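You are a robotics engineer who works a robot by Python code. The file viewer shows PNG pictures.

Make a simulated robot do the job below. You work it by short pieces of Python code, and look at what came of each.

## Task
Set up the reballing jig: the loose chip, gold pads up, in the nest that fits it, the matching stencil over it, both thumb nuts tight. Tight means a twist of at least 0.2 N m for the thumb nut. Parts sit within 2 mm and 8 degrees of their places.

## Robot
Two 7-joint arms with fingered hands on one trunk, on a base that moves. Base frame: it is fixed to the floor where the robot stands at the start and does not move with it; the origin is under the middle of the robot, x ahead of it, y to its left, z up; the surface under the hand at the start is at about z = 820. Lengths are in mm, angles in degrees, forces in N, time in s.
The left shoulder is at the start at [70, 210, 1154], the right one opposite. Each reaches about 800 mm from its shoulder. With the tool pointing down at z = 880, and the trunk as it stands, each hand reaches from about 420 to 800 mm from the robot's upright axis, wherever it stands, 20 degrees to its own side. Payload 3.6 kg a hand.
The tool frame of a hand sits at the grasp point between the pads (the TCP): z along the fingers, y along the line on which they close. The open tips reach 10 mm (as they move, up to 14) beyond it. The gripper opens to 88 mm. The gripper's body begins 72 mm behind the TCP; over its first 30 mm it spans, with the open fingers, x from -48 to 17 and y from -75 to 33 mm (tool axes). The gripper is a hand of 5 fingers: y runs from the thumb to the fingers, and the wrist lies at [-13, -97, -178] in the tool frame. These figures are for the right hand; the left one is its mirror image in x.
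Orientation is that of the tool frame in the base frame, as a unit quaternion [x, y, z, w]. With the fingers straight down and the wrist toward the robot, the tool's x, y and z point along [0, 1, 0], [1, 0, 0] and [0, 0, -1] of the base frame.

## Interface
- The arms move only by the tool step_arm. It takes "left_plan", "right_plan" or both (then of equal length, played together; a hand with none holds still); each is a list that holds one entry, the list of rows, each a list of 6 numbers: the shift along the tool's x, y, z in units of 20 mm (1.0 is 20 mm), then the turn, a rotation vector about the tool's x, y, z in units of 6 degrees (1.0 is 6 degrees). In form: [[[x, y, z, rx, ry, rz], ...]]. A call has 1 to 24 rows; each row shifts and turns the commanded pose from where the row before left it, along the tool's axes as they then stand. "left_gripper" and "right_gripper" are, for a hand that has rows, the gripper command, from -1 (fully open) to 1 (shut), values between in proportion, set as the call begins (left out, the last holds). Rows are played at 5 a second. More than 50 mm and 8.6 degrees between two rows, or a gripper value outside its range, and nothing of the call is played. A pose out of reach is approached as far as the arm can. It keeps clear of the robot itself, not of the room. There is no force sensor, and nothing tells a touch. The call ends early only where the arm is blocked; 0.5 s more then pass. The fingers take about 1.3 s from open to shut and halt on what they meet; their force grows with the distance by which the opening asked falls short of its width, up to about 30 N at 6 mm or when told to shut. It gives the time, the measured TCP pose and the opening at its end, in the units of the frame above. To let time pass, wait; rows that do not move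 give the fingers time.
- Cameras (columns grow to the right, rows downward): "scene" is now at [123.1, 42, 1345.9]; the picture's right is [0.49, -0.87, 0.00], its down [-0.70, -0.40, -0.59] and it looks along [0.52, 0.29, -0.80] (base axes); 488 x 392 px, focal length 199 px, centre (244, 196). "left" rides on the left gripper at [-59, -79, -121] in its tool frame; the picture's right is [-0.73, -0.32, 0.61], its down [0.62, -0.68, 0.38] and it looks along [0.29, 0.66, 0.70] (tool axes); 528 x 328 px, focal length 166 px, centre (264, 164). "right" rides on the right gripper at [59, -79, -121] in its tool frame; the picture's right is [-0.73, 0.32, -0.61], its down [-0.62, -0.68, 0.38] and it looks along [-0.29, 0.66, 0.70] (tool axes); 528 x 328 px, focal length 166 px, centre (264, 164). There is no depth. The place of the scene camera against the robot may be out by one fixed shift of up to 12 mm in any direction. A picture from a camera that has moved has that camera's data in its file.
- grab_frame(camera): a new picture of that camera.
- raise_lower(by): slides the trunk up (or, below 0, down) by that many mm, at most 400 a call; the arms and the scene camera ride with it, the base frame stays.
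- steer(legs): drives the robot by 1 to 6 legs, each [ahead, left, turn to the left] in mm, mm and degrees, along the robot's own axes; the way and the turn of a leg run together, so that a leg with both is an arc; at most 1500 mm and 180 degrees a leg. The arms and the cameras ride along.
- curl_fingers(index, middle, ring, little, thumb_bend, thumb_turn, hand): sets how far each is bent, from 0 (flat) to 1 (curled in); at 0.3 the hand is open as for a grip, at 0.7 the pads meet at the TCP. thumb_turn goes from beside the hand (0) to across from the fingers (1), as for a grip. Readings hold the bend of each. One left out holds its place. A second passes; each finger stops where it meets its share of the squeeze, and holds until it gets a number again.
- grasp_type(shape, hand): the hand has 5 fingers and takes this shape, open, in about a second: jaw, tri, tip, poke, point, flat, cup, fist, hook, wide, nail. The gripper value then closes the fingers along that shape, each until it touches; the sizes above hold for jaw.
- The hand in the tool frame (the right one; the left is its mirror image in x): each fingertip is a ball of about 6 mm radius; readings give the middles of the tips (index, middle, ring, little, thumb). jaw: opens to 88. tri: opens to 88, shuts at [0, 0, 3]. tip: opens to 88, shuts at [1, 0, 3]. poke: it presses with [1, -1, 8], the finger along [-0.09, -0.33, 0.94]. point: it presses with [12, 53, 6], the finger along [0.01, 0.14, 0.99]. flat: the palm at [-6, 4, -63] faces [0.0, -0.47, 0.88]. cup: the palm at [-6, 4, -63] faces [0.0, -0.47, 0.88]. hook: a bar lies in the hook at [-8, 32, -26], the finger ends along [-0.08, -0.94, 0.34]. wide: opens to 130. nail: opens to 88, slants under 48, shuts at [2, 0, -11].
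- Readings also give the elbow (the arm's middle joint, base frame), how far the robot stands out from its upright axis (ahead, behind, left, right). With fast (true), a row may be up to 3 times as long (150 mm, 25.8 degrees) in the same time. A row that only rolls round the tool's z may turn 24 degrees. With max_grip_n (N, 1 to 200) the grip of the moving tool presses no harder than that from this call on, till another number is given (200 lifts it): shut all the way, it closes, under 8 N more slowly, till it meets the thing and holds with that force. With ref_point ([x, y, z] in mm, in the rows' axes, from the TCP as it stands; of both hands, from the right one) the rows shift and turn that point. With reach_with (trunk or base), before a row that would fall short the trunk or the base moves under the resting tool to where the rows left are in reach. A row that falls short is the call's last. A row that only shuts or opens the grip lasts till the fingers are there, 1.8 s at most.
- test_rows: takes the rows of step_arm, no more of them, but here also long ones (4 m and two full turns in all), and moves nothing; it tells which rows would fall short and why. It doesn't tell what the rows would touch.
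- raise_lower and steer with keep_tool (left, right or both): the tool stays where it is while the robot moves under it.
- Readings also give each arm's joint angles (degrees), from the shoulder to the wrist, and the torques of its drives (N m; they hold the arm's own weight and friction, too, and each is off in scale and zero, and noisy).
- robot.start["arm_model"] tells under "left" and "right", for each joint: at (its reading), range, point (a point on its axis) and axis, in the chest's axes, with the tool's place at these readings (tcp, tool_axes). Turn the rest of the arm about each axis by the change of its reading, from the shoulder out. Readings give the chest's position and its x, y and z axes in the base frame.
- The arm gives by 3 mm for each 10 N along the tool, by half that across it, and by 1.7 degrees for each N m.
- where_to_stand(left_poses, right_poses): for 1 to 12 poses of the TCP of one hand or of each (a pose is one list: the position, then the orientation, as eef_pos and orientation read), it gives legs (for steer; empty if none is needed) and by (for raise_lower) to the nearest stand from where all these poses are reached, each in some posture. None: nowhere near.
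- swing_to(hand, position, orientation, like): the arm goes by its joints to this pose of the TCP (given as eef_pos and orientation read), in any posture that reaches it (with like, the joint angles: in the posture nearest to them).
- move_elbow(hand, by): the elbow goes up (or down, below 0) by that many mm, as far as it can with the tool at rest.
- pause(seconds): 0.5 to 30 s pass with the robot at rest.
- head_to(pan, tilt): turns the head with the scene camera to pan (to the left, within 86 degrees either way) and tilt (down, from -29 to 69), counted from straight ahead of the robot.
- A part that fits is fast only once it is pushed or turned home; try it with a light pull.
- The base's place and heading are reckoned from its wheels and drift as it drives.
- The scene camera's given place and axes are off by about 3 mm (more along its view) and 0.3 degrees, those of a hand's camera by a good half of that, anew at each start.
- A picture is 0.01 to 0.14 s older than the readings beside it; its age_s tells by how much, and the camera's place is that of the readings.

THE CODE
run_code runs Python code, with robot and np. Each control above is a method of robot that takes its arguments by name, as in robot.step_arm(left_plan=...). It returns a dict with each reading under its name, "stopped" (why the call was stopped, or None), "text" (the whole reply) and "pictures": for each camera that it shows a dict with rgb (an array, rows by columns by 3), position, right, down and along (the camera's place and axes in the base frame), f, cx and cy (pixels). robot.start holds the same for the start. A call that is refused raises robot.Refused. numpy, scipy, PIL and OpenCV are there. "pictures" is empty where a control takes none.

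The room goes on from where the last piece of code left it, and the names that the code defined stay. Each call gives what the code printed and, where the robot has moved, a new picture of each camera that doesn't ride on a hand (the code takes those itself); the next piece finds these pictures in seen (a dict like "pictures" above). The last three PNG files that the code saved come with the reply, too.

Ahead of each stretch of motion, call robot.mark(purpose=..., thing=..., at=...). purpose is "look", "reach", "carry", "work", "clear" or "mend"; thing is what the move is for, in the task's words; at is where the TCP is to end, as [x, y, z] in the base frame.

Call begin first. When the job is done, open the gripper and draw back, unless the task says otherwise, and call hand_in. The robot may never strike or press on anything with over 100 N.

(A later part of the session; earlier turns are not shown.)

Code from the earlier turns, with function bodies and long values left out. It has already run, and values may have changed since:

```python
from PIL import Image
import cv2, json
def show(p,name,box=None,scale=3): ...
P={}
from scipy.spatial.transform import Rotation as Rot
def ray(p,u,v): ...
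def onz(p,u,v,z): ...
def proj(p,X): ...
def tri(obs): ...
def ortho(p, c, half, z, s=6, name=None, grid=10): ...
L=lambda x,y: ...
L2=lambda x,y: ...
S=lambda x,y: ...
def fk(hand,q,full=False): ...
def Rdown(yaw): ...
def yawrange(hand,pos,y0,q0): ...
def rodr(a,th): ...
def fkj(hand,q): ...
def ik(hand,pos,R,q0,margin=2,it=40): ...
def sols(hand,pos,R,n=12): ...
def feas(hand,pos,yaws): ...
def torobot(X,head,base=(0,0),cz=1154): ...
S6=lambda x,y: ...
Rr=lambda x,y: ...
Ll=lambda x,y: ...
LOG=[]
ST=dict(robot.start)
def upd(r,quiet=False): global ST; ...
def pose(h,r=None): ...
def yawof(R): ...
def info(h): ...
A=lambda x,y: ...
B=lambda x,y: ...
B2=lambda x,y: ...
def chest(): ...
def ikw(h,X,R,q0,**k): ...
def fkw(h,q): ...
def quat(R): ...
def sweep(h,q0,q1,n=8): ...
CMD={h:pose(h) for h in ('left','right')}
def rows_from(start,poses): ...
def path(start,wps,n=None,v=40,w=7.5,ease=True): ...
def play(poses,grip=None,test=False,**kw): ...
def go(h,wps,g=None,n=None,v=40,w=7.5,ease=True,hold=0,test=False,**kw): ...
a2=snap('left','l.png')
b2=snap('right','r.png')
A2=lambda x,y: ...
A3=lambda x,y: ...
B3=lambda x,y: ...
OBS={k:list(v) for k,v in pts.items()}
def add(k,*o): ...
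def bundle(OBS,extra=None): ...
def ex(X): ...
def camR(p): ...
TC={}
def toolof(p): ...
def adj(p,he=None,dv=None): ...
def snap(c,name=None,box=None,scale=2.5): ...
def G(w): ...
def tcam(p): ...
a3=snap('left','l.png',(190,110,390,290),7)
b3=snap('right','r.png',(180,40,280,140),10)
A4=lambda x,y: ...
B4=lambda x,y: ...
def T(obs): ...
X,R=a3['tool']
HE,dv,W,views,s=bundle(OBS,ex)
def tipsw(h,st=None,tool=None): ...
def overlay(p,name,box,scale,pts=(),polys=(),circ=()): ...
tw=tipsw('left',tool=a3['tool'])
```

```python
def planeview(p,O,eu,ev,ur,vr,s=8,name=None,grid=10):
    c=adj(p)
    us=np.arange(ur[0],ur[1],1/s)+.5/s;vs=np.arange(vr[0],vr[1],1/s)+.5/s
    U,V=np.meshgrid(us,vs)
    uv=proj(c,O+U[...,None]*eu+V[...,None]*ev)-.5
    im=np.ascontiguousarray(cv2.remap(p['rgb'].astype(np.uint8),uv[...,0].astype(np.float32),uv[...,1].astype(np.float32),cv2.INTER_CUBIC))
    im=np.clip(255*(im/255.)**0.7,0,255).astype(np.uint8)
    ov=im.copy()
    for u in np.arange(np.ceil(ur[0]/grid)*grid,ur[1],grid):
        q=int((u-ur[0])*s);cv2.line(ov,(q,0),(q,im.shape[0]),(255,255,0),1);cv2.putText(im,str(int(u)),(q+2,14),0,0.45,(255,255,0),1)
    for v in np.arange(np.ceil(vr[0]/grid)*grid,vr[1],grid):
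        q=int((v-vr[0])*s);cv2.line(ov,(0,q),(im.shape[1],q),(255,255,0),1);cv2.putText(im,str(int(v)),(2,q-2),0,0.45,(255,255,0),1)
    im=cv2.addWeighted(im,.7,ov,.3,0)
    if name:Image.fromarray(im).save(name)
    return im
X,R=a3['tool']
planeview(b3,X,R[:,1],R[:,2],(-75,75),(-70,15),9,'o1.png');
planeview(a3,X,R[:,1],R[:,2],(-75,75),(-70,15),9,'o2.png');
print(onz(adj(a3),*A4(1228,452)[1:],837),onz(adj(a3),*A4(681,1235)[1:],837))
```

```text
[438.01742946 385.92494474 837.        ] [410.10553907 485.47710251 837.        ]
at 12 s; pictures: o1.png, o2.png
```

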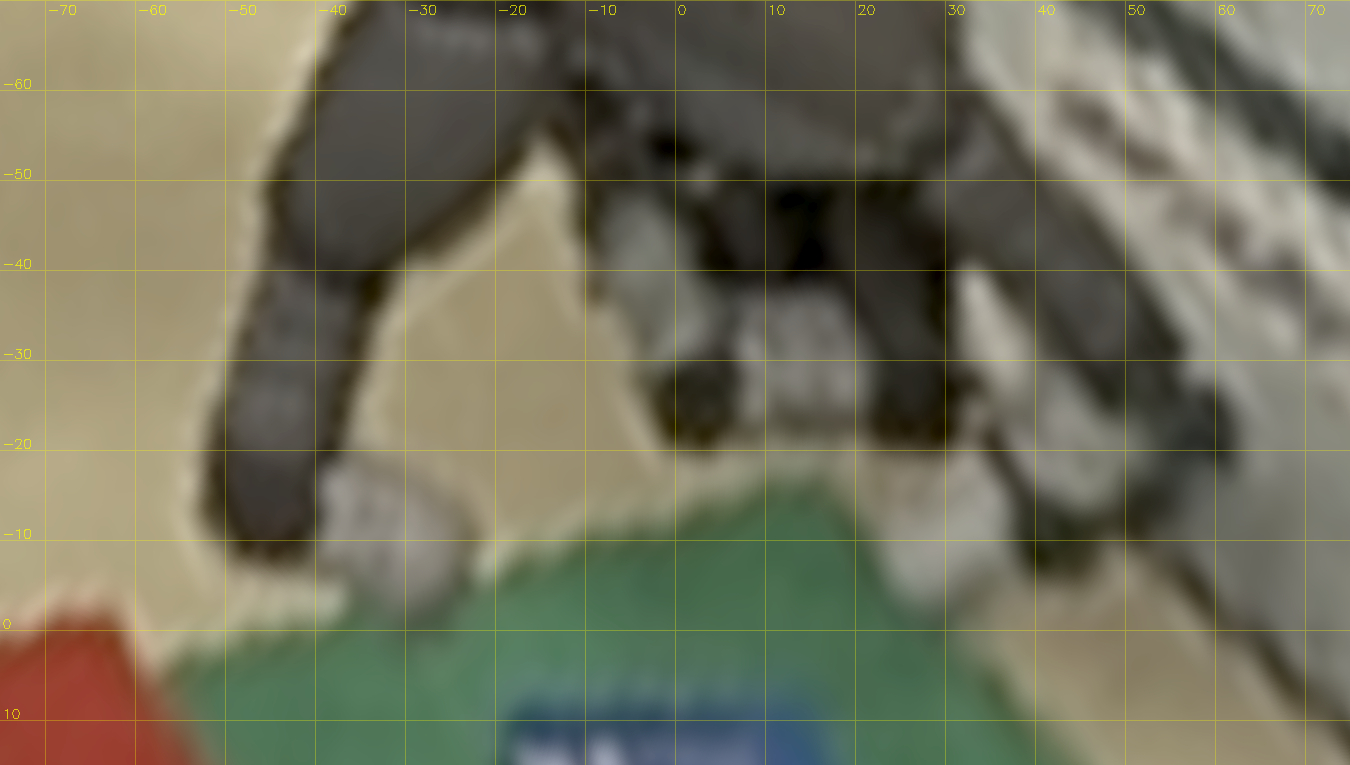

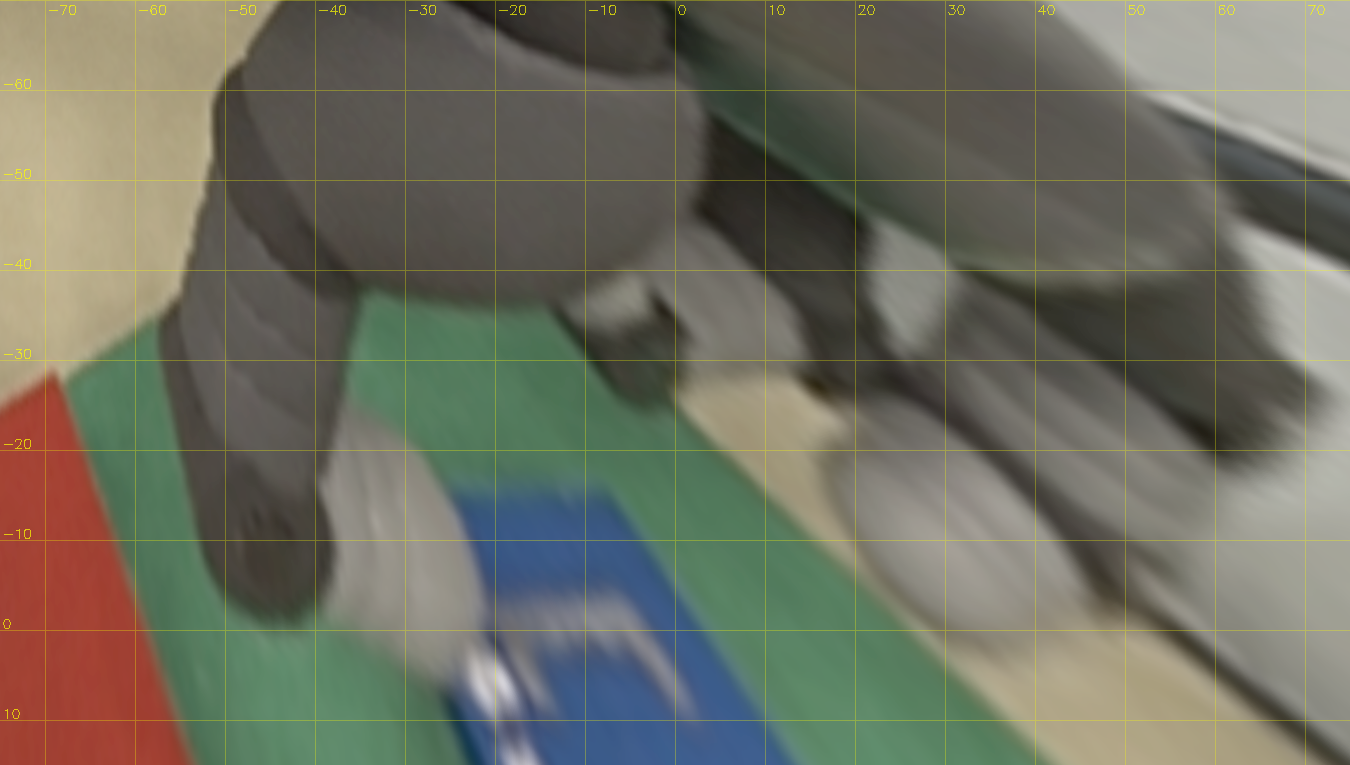

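```python
tt=[T([A4(613,782),B4(398,410)])[0],T([A4(462,412),B4(606,541)])[0]];mid=np.mean(tt,0);print(tt,mid)
nc=np.mean([W[k] for k in('bn fl','bn fr','bn nr','bn nl')],0);print(nc)
u=Rdown(-6)[:,1]
d=nc+2.0*u-mid;d[2]=0;print(d)
tgt=CMD['left'][0]+d
go('left',[((tgt[0],tgt[1],838),Rdown(-6.2)),((tgt[0],tgt[1],817.5),Rdown(-6.2))],v=7)
info('left')
a4=snap('left','l.png',(220,130,340,250),10);b4=snap('right','r.png',(190,55,270,125),14)
print(tcam(a4),CMD['left'][0])
```

```text
[array([443.12478856, 456.51621728, 860.45022175]), array([500.88837222, 450.79183974, 861.02200234])] [472.00658039 453.65402851 860.73611205]
[472.15454121 453.96858114 829.94662816]
[2.13700461 0.1054957  0.        ]
left err [ 0.1 -0.5  3. ] [-0.17 -0.15 -0.12] w 45.2
left t 13.7 pos [474.4 453.7 820.5] yaw -6.3 z [ 0.003 -0.003 -1.   ] w 45.2 
  q [62.4, 34.4, -71.7, 71.2, 70.3, -47.4, -3.3] elbow [87.6, 470.1, 1038.9] 
  tips [[-1.5, 28.9, -11.4], [6.9, -2.7, -39.8], [21.3, -5.7, -46.2], [31.2, -7.2, -52.7], [-0.2, -29.0, -11.0]] 
  tq [9.72, 1.39, 3.43, 0.57, -0.06, -0.16, -0.07] bend [0.56, 0.93, 0.95, 0.96, 0.38, 1.0] chest [1.1, 1.3, 1154.7]
(array([474.3 , 453.51, 819.88]), np.float64(-6.27), array([ 2.e-03, -1.e-04, -1.e+00])) [474.33700461 454.2054957  817.5       ]
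at 14 s; pictures: scene, l.png, r.png
```

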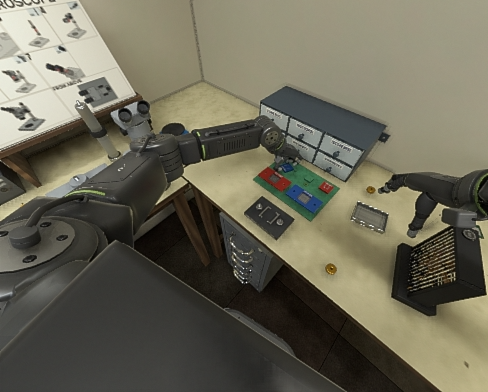

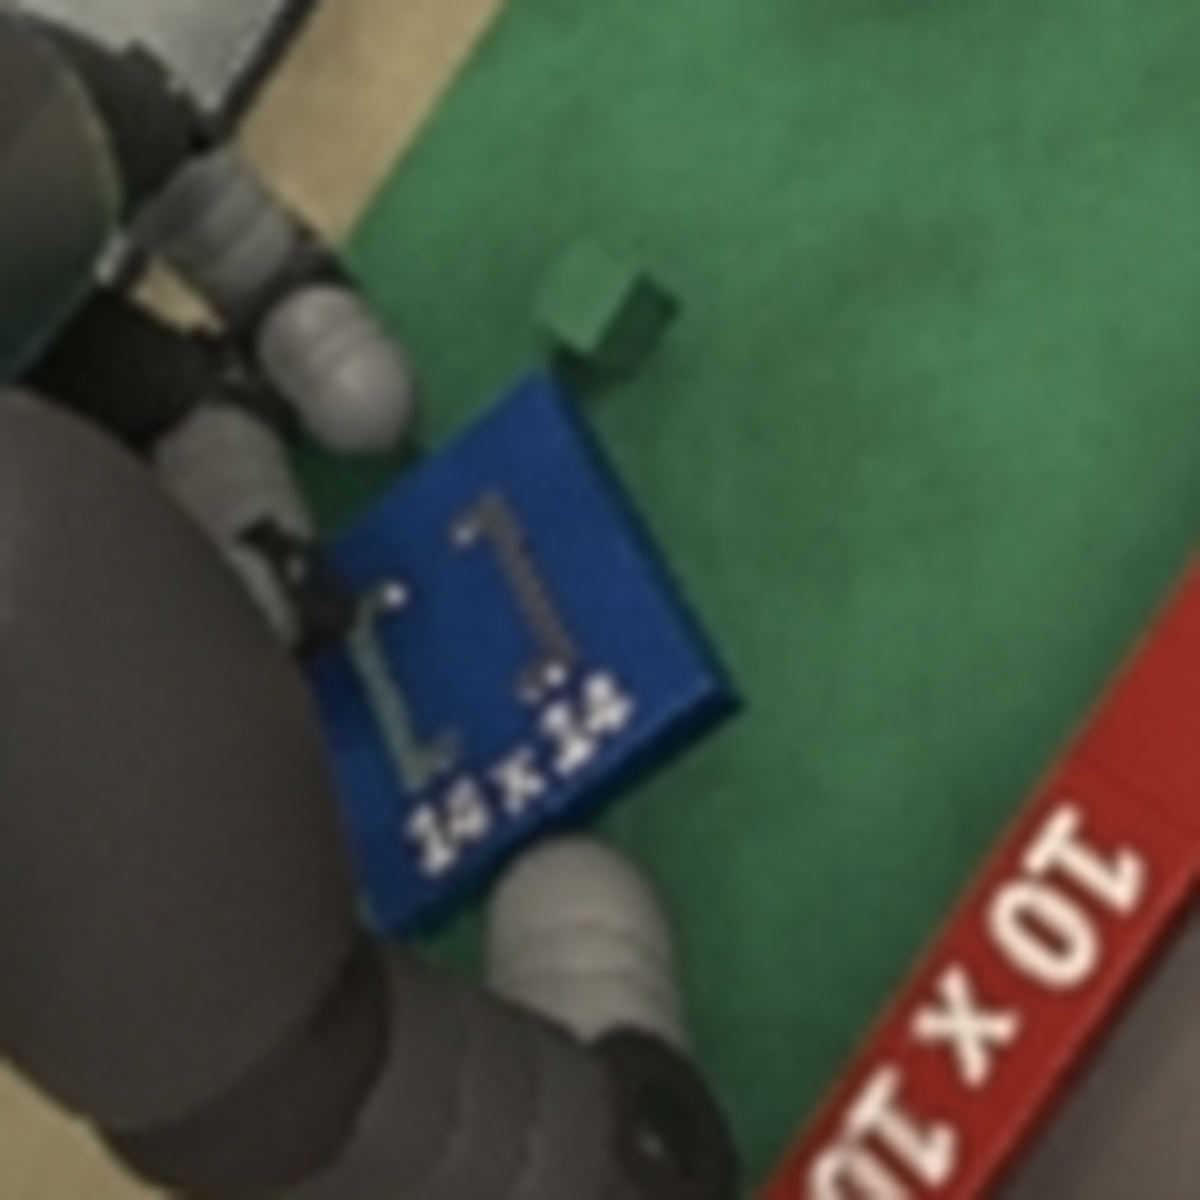

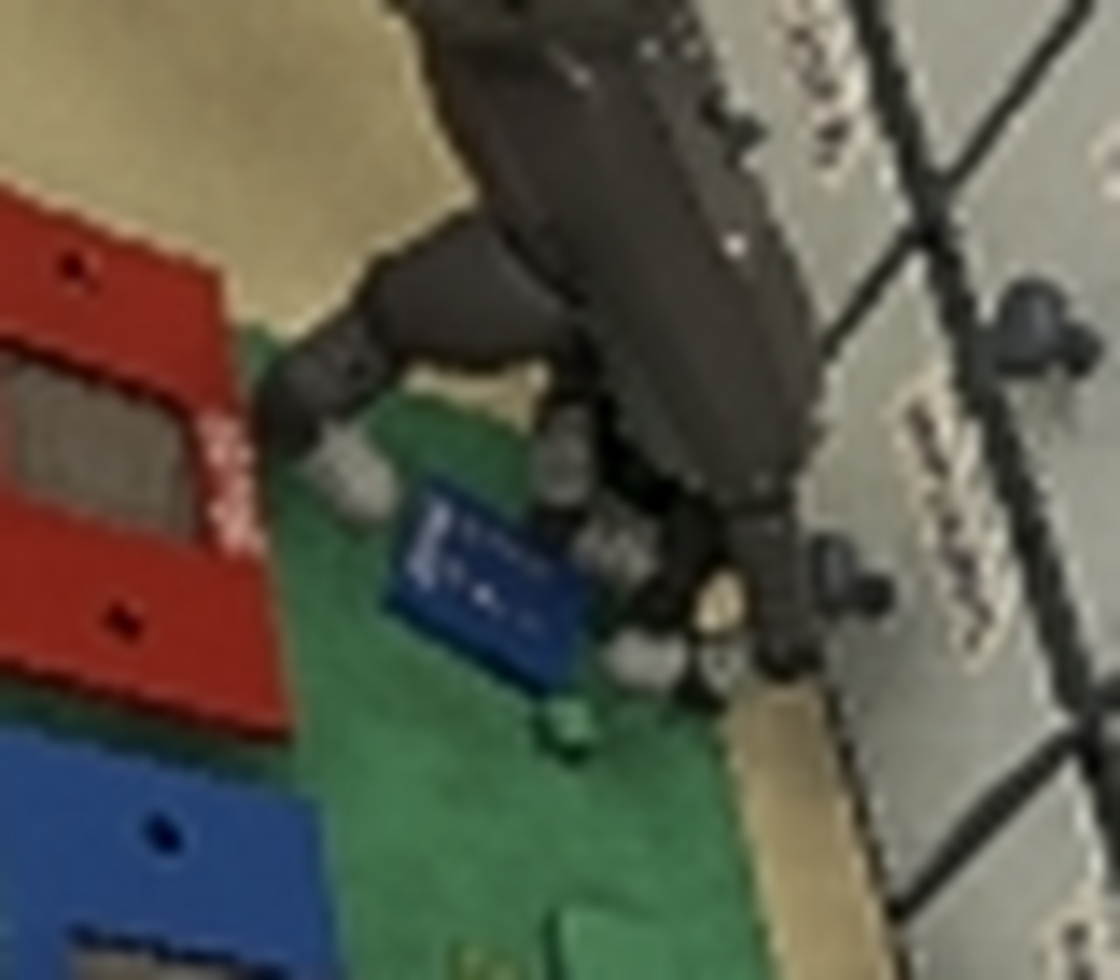

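```python
p,R=CMD['left']
go('left',[(p+[0,0,2.2],R)],g=1,n=1,hold=4,max_grip_n=8)
info('left')
a5=snap('left','l.png',(220,130,340,250),10)
print(tcam(a5),CMD['left'][0])
```

```text
left err [ 0.3 -0.4  0.3] [-0.17 -0.15 -0.12] w 31.5
left t 15.3 pos [474.6 453.8 820. ] yaw -6.3 z [ 0.003 -0.003 -1.   ] w 31.5 
  q [62.4, 34.5, -71.6, 71.4, 70.2, -47.5, -3.2] elbow [87.6, 465.7, 1038.0] 
  tips [[-1.4, 21.4, -11.0], [7.9, -2.7, -45.1], [21.0, -6.3, -49.7], [30.0, -7.3, -55.6], [-1.3, -22.3, -10.9]] 
  tq [13.03, 2.09, 5.38, 1.27, -0.04, 0.01, -0.02] bend [0.67, 0.97, 0.98, 0.99, 0.45, 1.0] chest [3.0, 0.8, 1153.4]
(array([474.47, 453.58, 819.3 ]), np.float64(-6.27), array([ 0.0018, -0.0012, -1.    ])) [474.33700461 454.2054957  819.7       ]
at 15 s; pictures: scene, l.png
```

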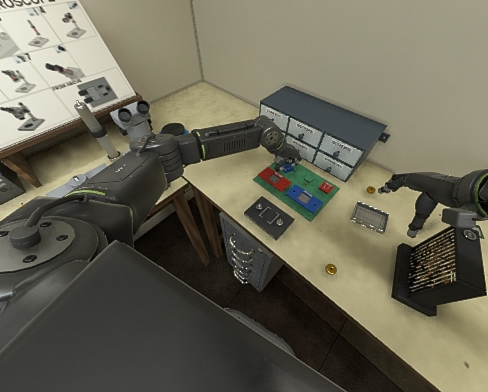

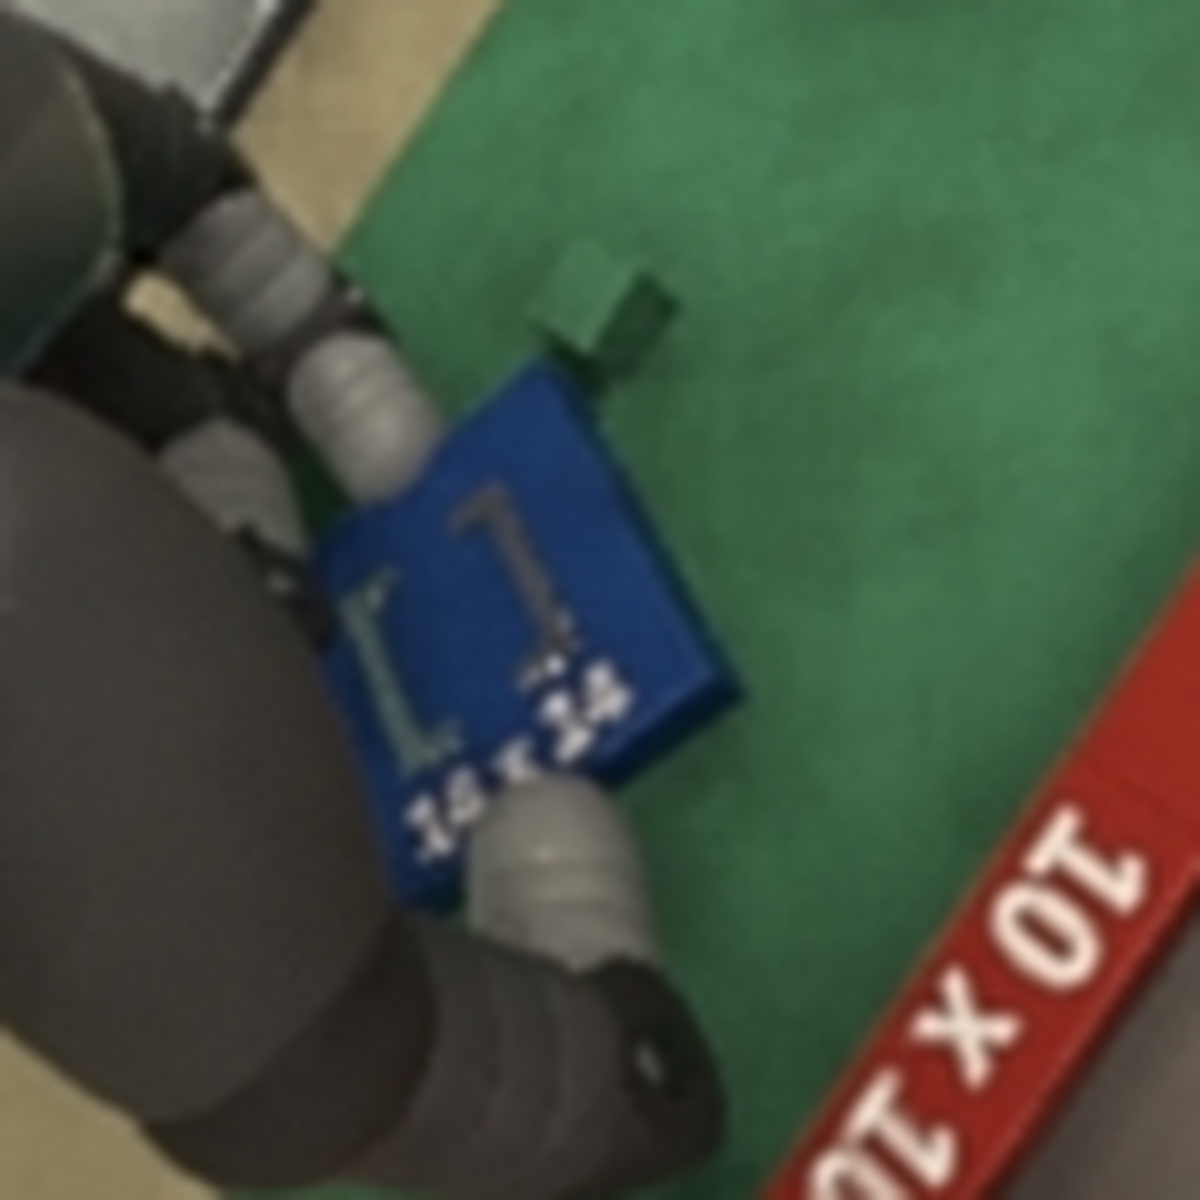

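```python
robot.mark(purpose='carry',thing='nest',at=[302,318,834])
p,R=CMD['left']
go('left',[(p+[0,0,32],R)],n=4,ease=False)
info('left')
a6=snap('left','l.png',(220,130,340,250),10);b6=snap('right','r.png',(190,50,270,120),14)
print(tcam(a6),CMD['left'][0])
pl=path(CMD['left'],[((440,428,882),Rdown(-1)),((330,340,886),Rdown(14)),((302.3,318.4,866),Rdown(17))],n=11)
print(play({'left':pl},test=True)['text'])
```

```text
left err [-1.9  0.1 -0.1] [-0.16  0.01 -0.12] w 30.4
left t 16.7 pos [472.4 454.3 851.6] yaw -6.3 z [-0.    -0.003 -1.   ] w 30.4 
  q [64.6, 36.3, -70.6, 75.3, 70.3, -51.2, -1.0] elbow [83.1, 479.6, 1047.8] 
  tips [[-1.4, 20.5, -11.0], [7.0, -1.6, -49.0], [21.2, -5.2, -54.9], [30.4, -4.8, -58.7], [-1.3, -22.3, -10.9]] 
  tq [15.69, 1.34, 7.47, 1.32, 0.09, 0.32, -0.01] bend [0.67, 1.0, 1.0, 1.0, 0.45, 1.0] chest [3.4, 1.1, 1153.4]
(array([472.83, 454.87, 851.87]), np.float64(-6.37), array([ 0.0016, -0.0017, -1.    ])) [474.33700461 454.2054957  851.7       ]
every row is in reach
left fingertips at the last pose, as now bent (base frame): [[323.0, 323.0, 877.0], [298.0, 324.0, 915.0], [291.0, 337.0, 921.0], [288.0, 346.0, 925.0], [281.0, 311.0, 877.0]]
at 17 s; pictures: scene, l.png, r.png
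```

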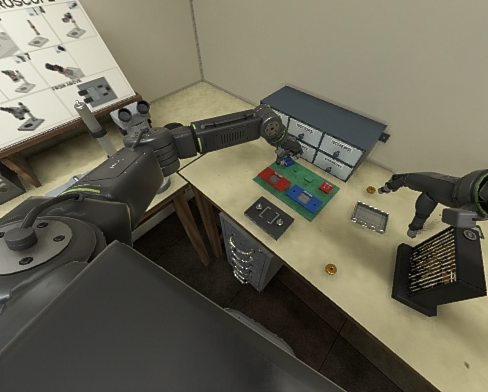

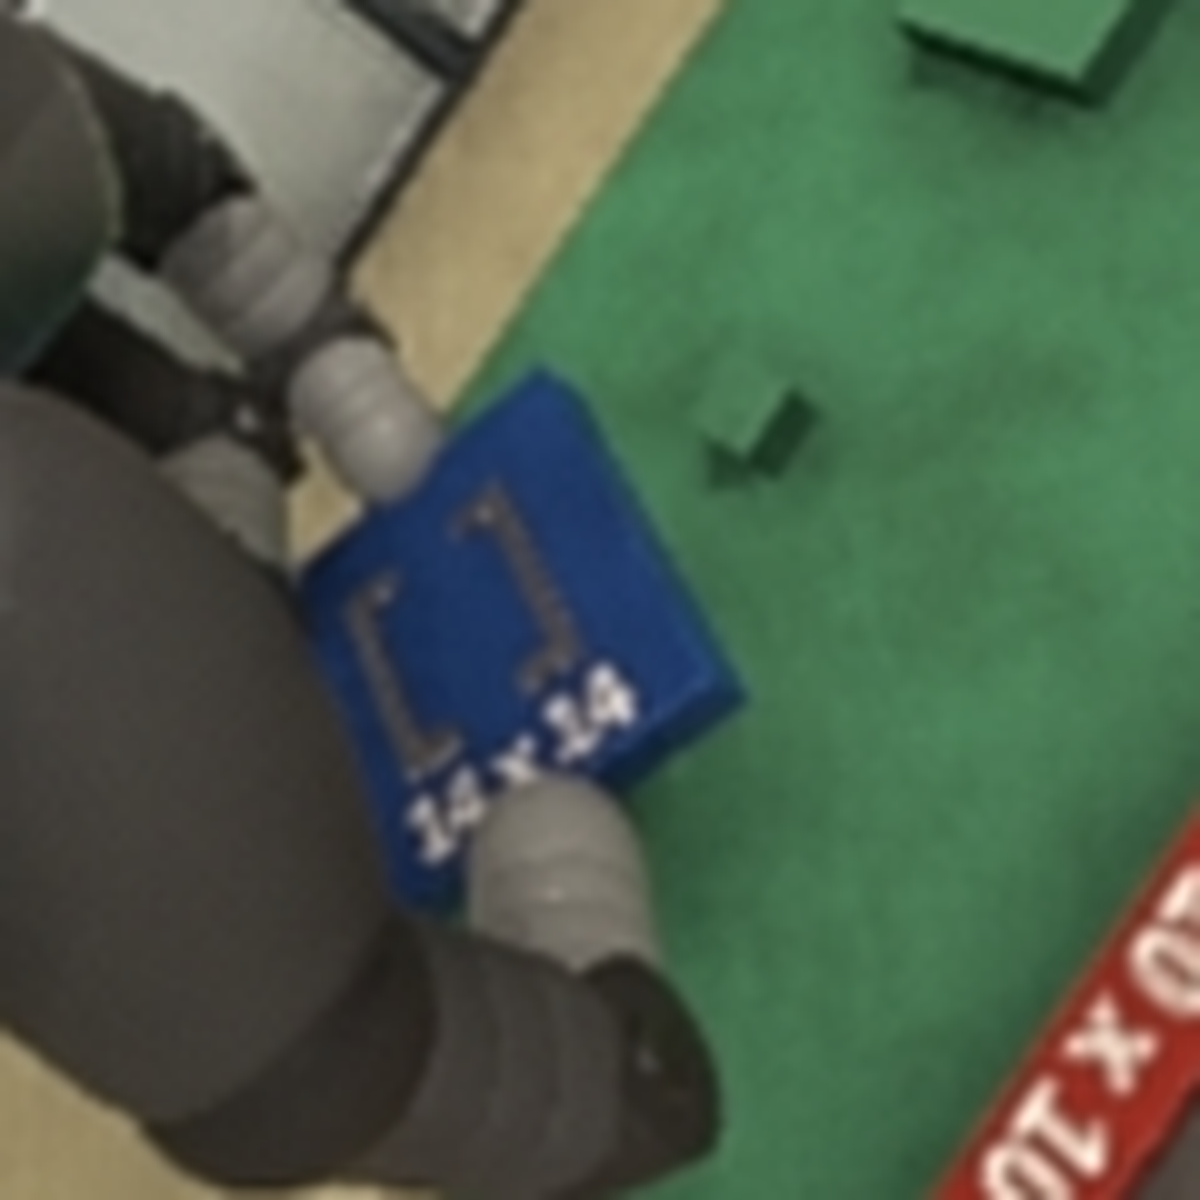

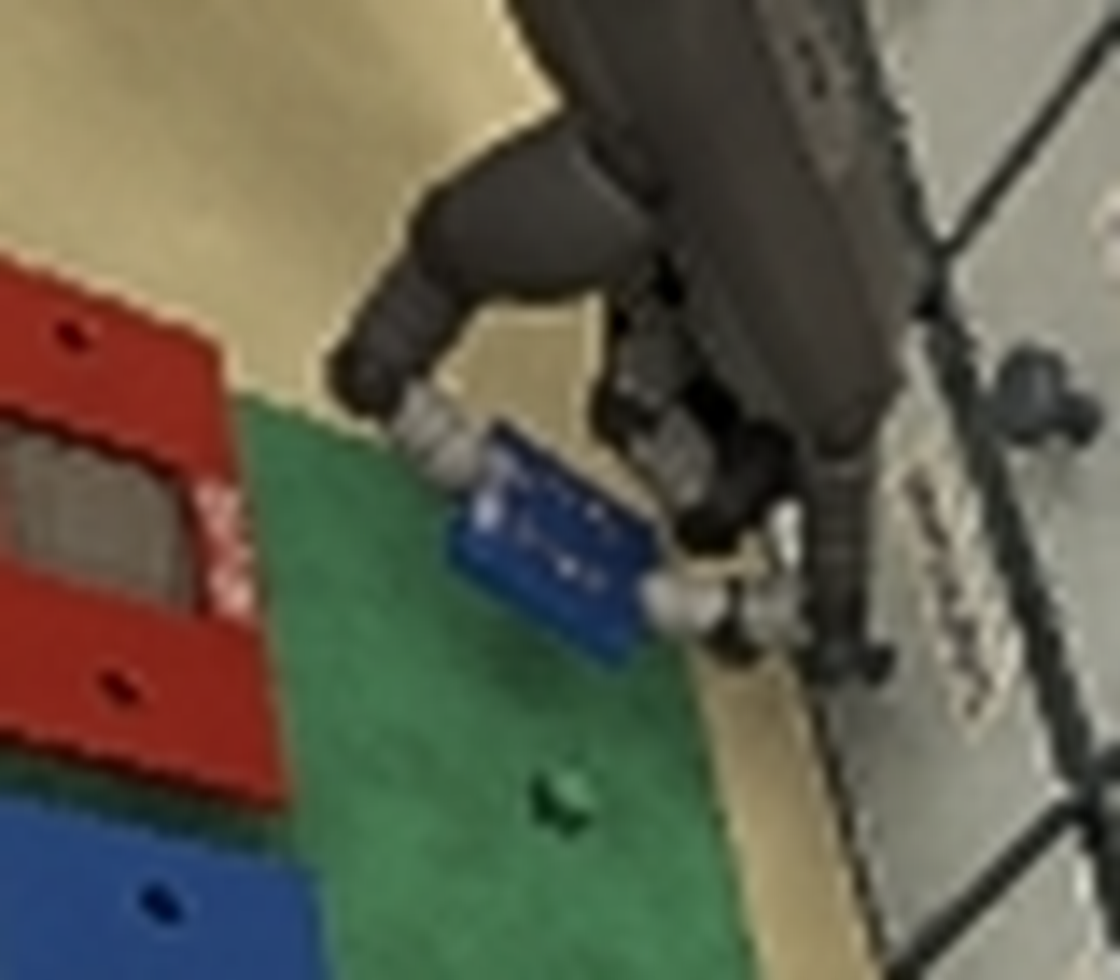

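```python
pl=path(CMD['left'],[((445,432,880),Rdown(-2)),((325,336,886),Rdown(14)),((304,319.5,872),Rdown(17)),((302.3,318.6,852),Rdown(17))],n=12)
play({'left':pl+pl[-1:]})
info('left')
a7=snap('left','l.png',(190,110,390,290),7);b7=snap('right','r.png',(80,40,180,140),11)
print(tcam(a7),CMD['left'][0])
```

```text
left err [-0.2  0.1  0.3] [-0.04 -0.25 -0.17] w 0.1
left t 19.9 pos [302.1 318.7 852.3] yaw 16.8 z [ 0.004 -0.001 -1.   ] w 0.1 
  q [58.9, 53.1, -83.5, 133.6, 29.0, -75.2, 70.9] elbow [-6.2, 506.5, 1047.6] 
  tips [[-3.5, 1.4, -11.4], [6.9, -3.8, -46.7], [21.2, -5.8, -51.8], [30.8, -6.9, -57.0], [-1.4, -6.0, -11.7]] 
  tq [9.84, 2.37, 6.48, 1.93, -0.47, 0.13, -0.02] bend [0.77, 0.99, 1.0, 1.0, 0.54, 1.0] chest [2.6, 1.5, 1150.9]
(array([304.24, 318.48, 851.81]), np.float64(16.79), array([ 9.0e-04,  3.1e-03, -1.0e+00])) [302.3 318.6 852. ]
at 20 s; pictures: scene, l.png, r.png
```

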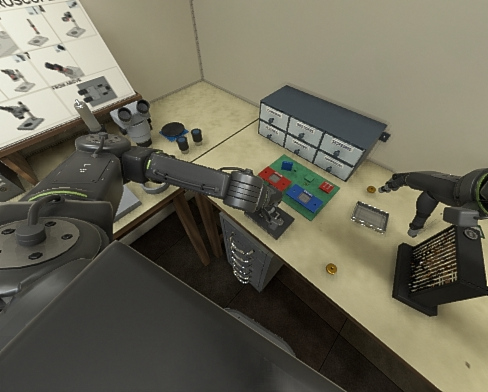

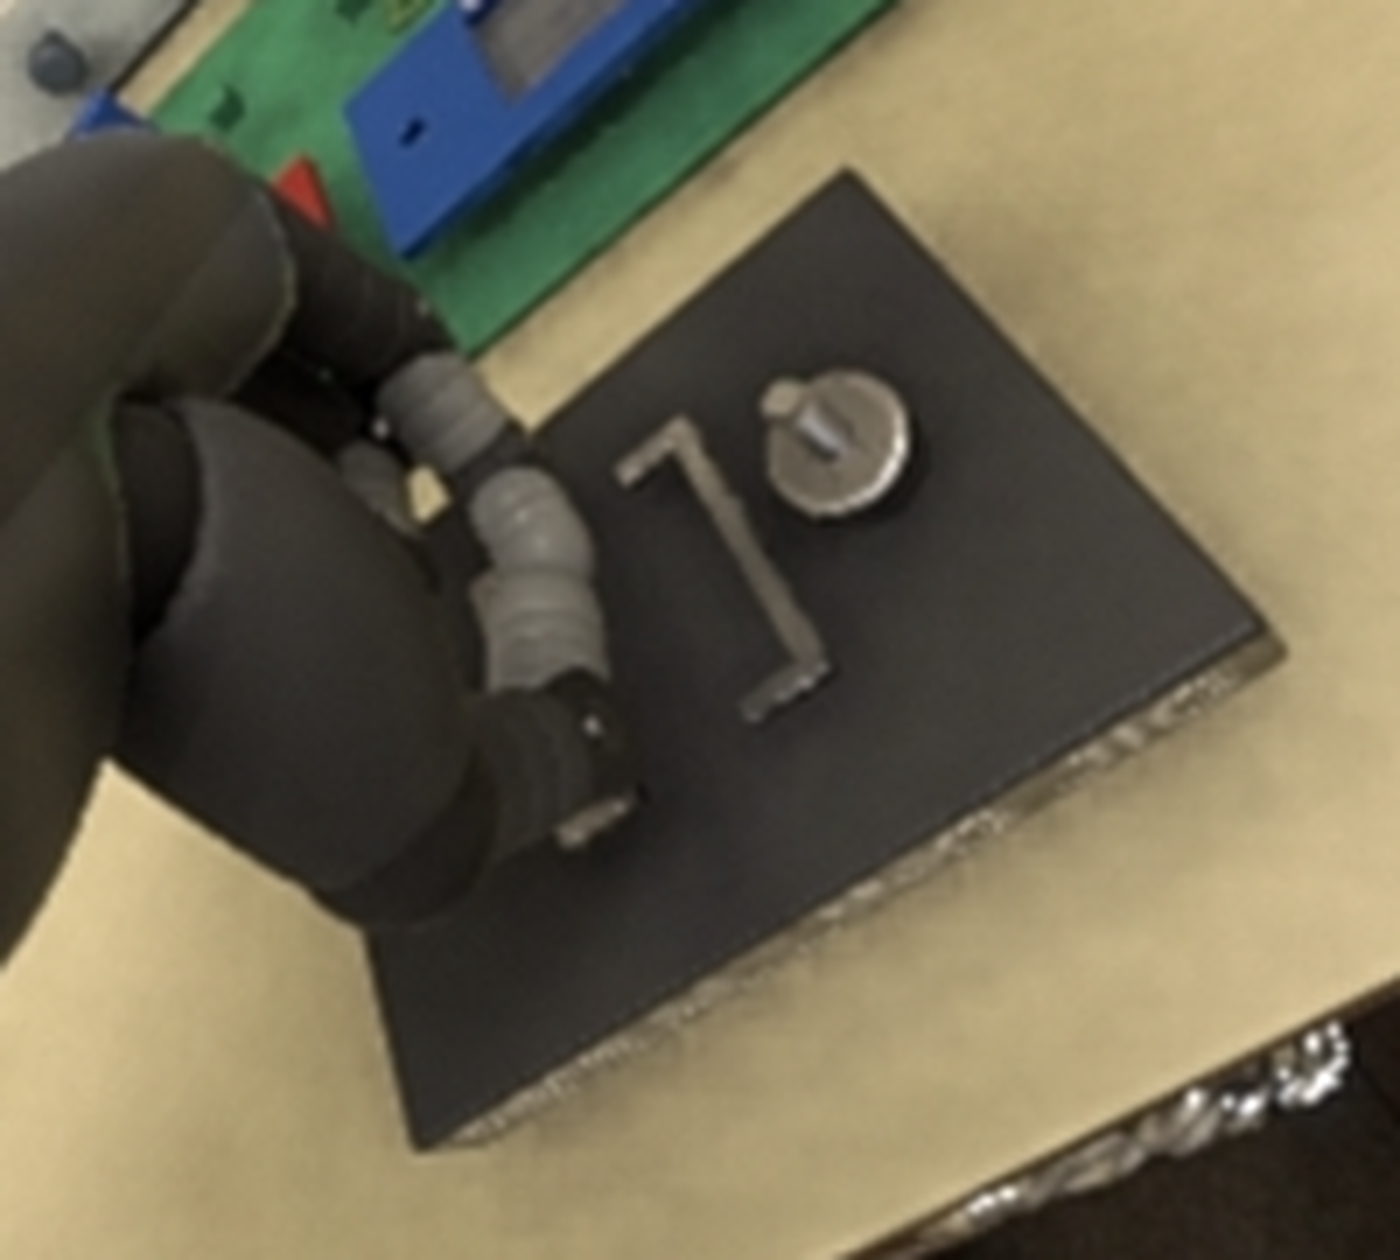

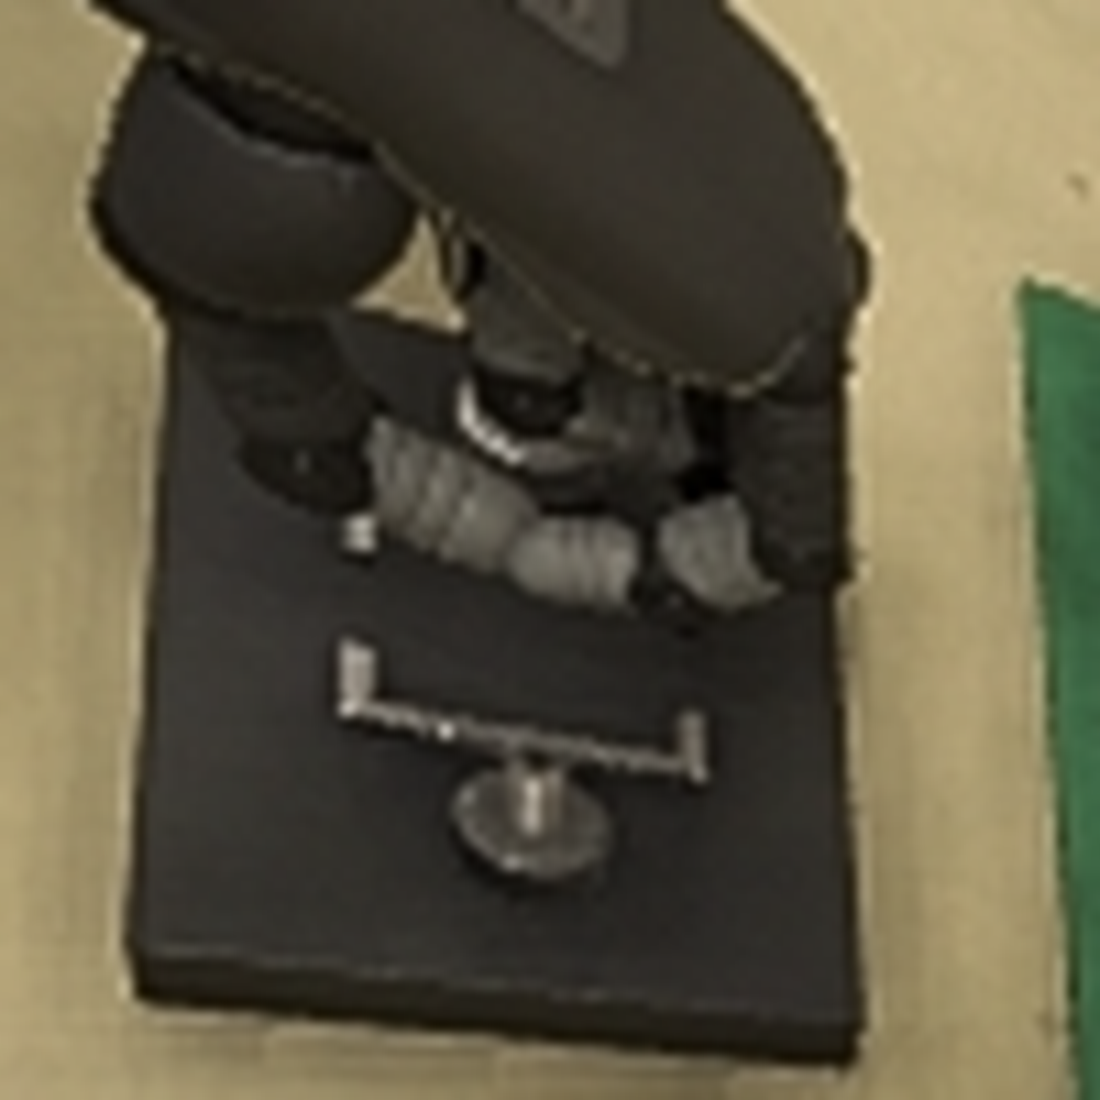

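```python
show(b7,'r.png',(180,55,270,135),13)
show(seen['scene'],'s.png',(245,140,345,225),12)
show(a7,'l.png',(170,70,290,170),10)
```

```text
at 20 s; pictures: r.png, s.png, l.png
```

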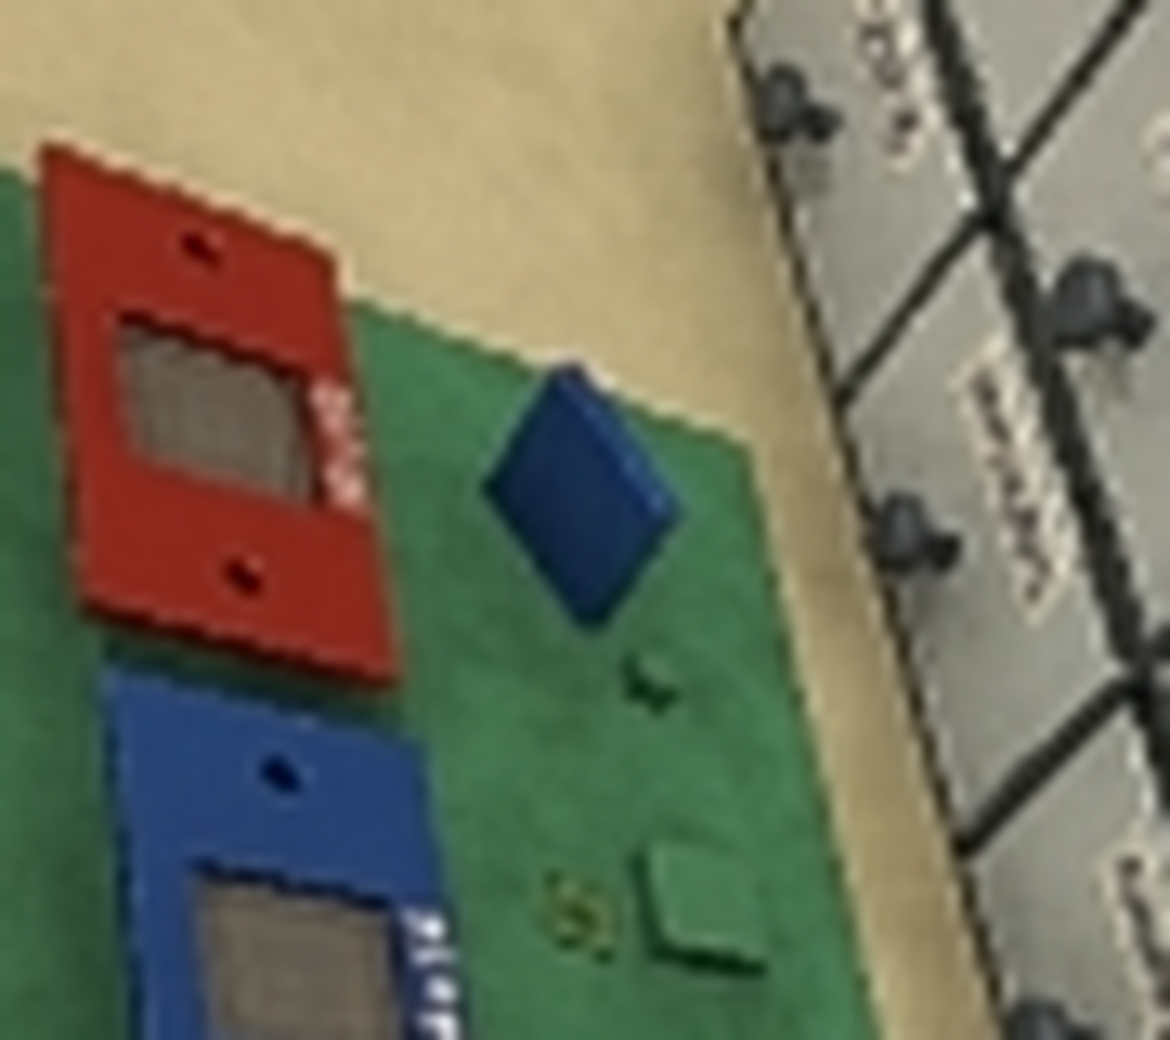

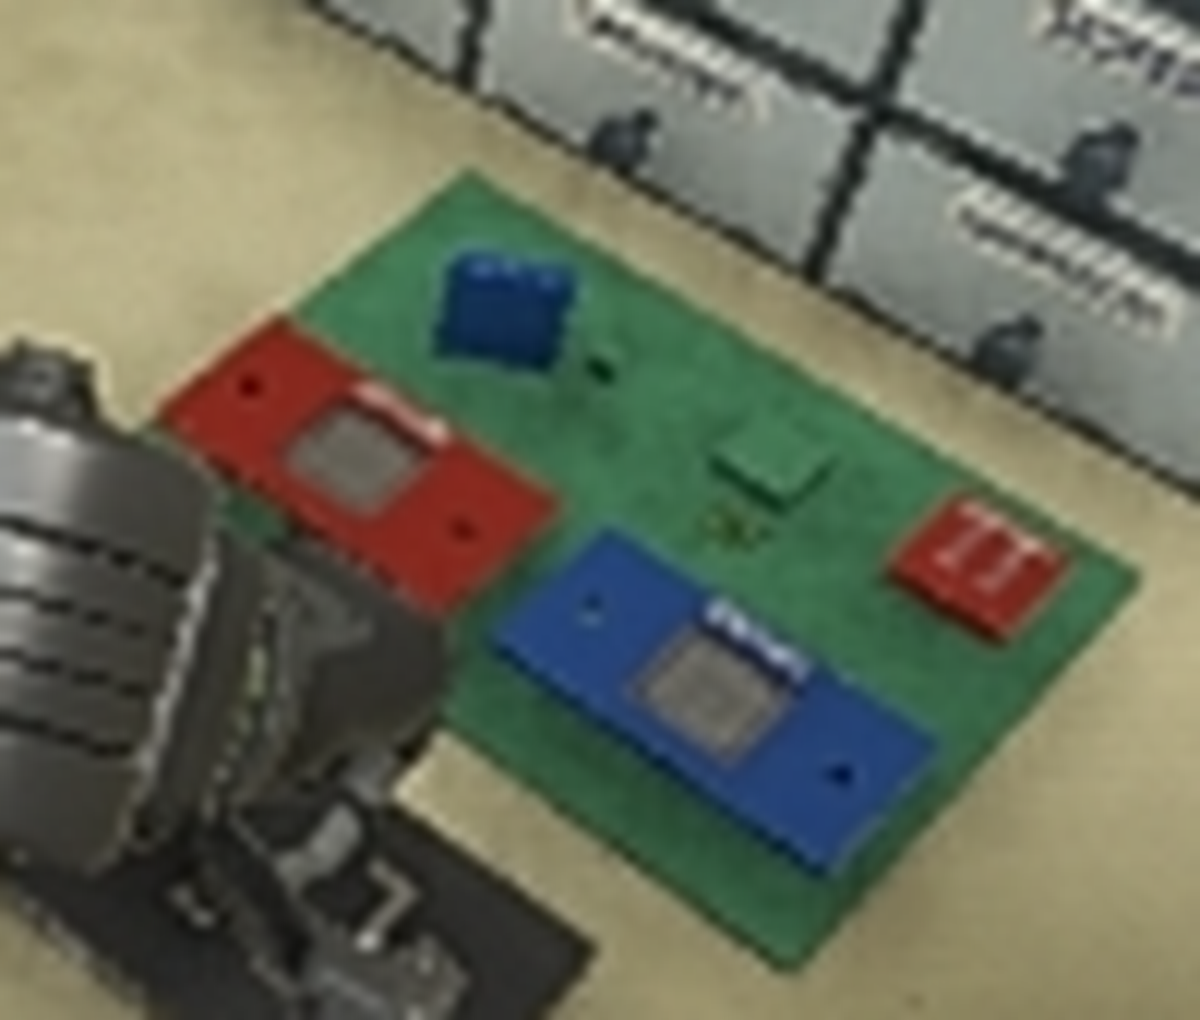

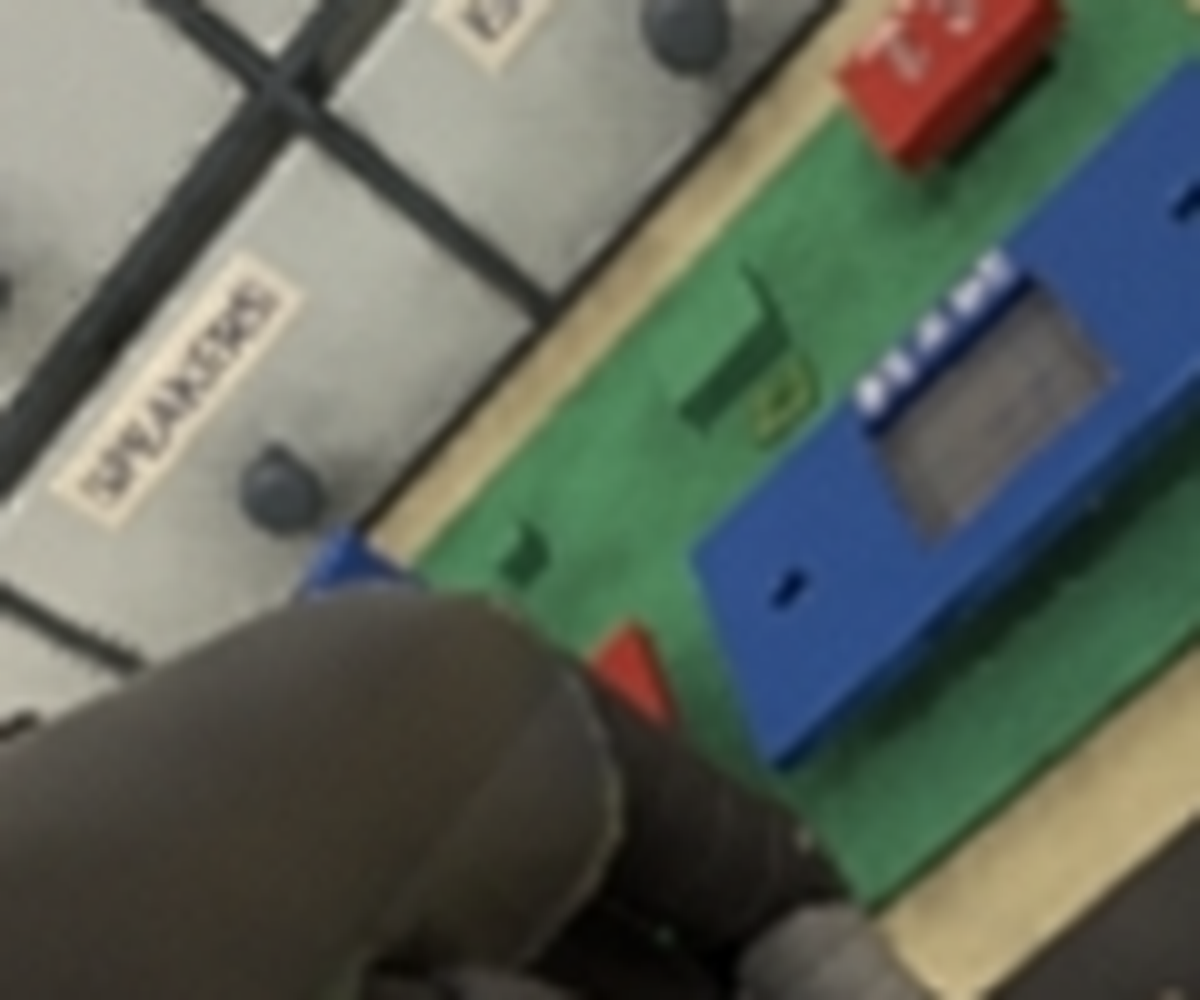

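```python
def gam(p,g=0.6):
    q=dict(p);q['rgb']=(255*(p['rgb']/255.)**g).astype(np.uint8);return q
show(gam(a2,.8),'l.png',(270,220,325,275),16)
show(gam(b2,.8),'r.png',(210,220,265,275),16)
X,R=a6['tool']
planeview(b6,X,R[:,1],R[:,2],(-60,60),(-40,25),11,'o1.png',5);
```

```text
at 20 s; pictures: l.png, r.png, o1.png
```

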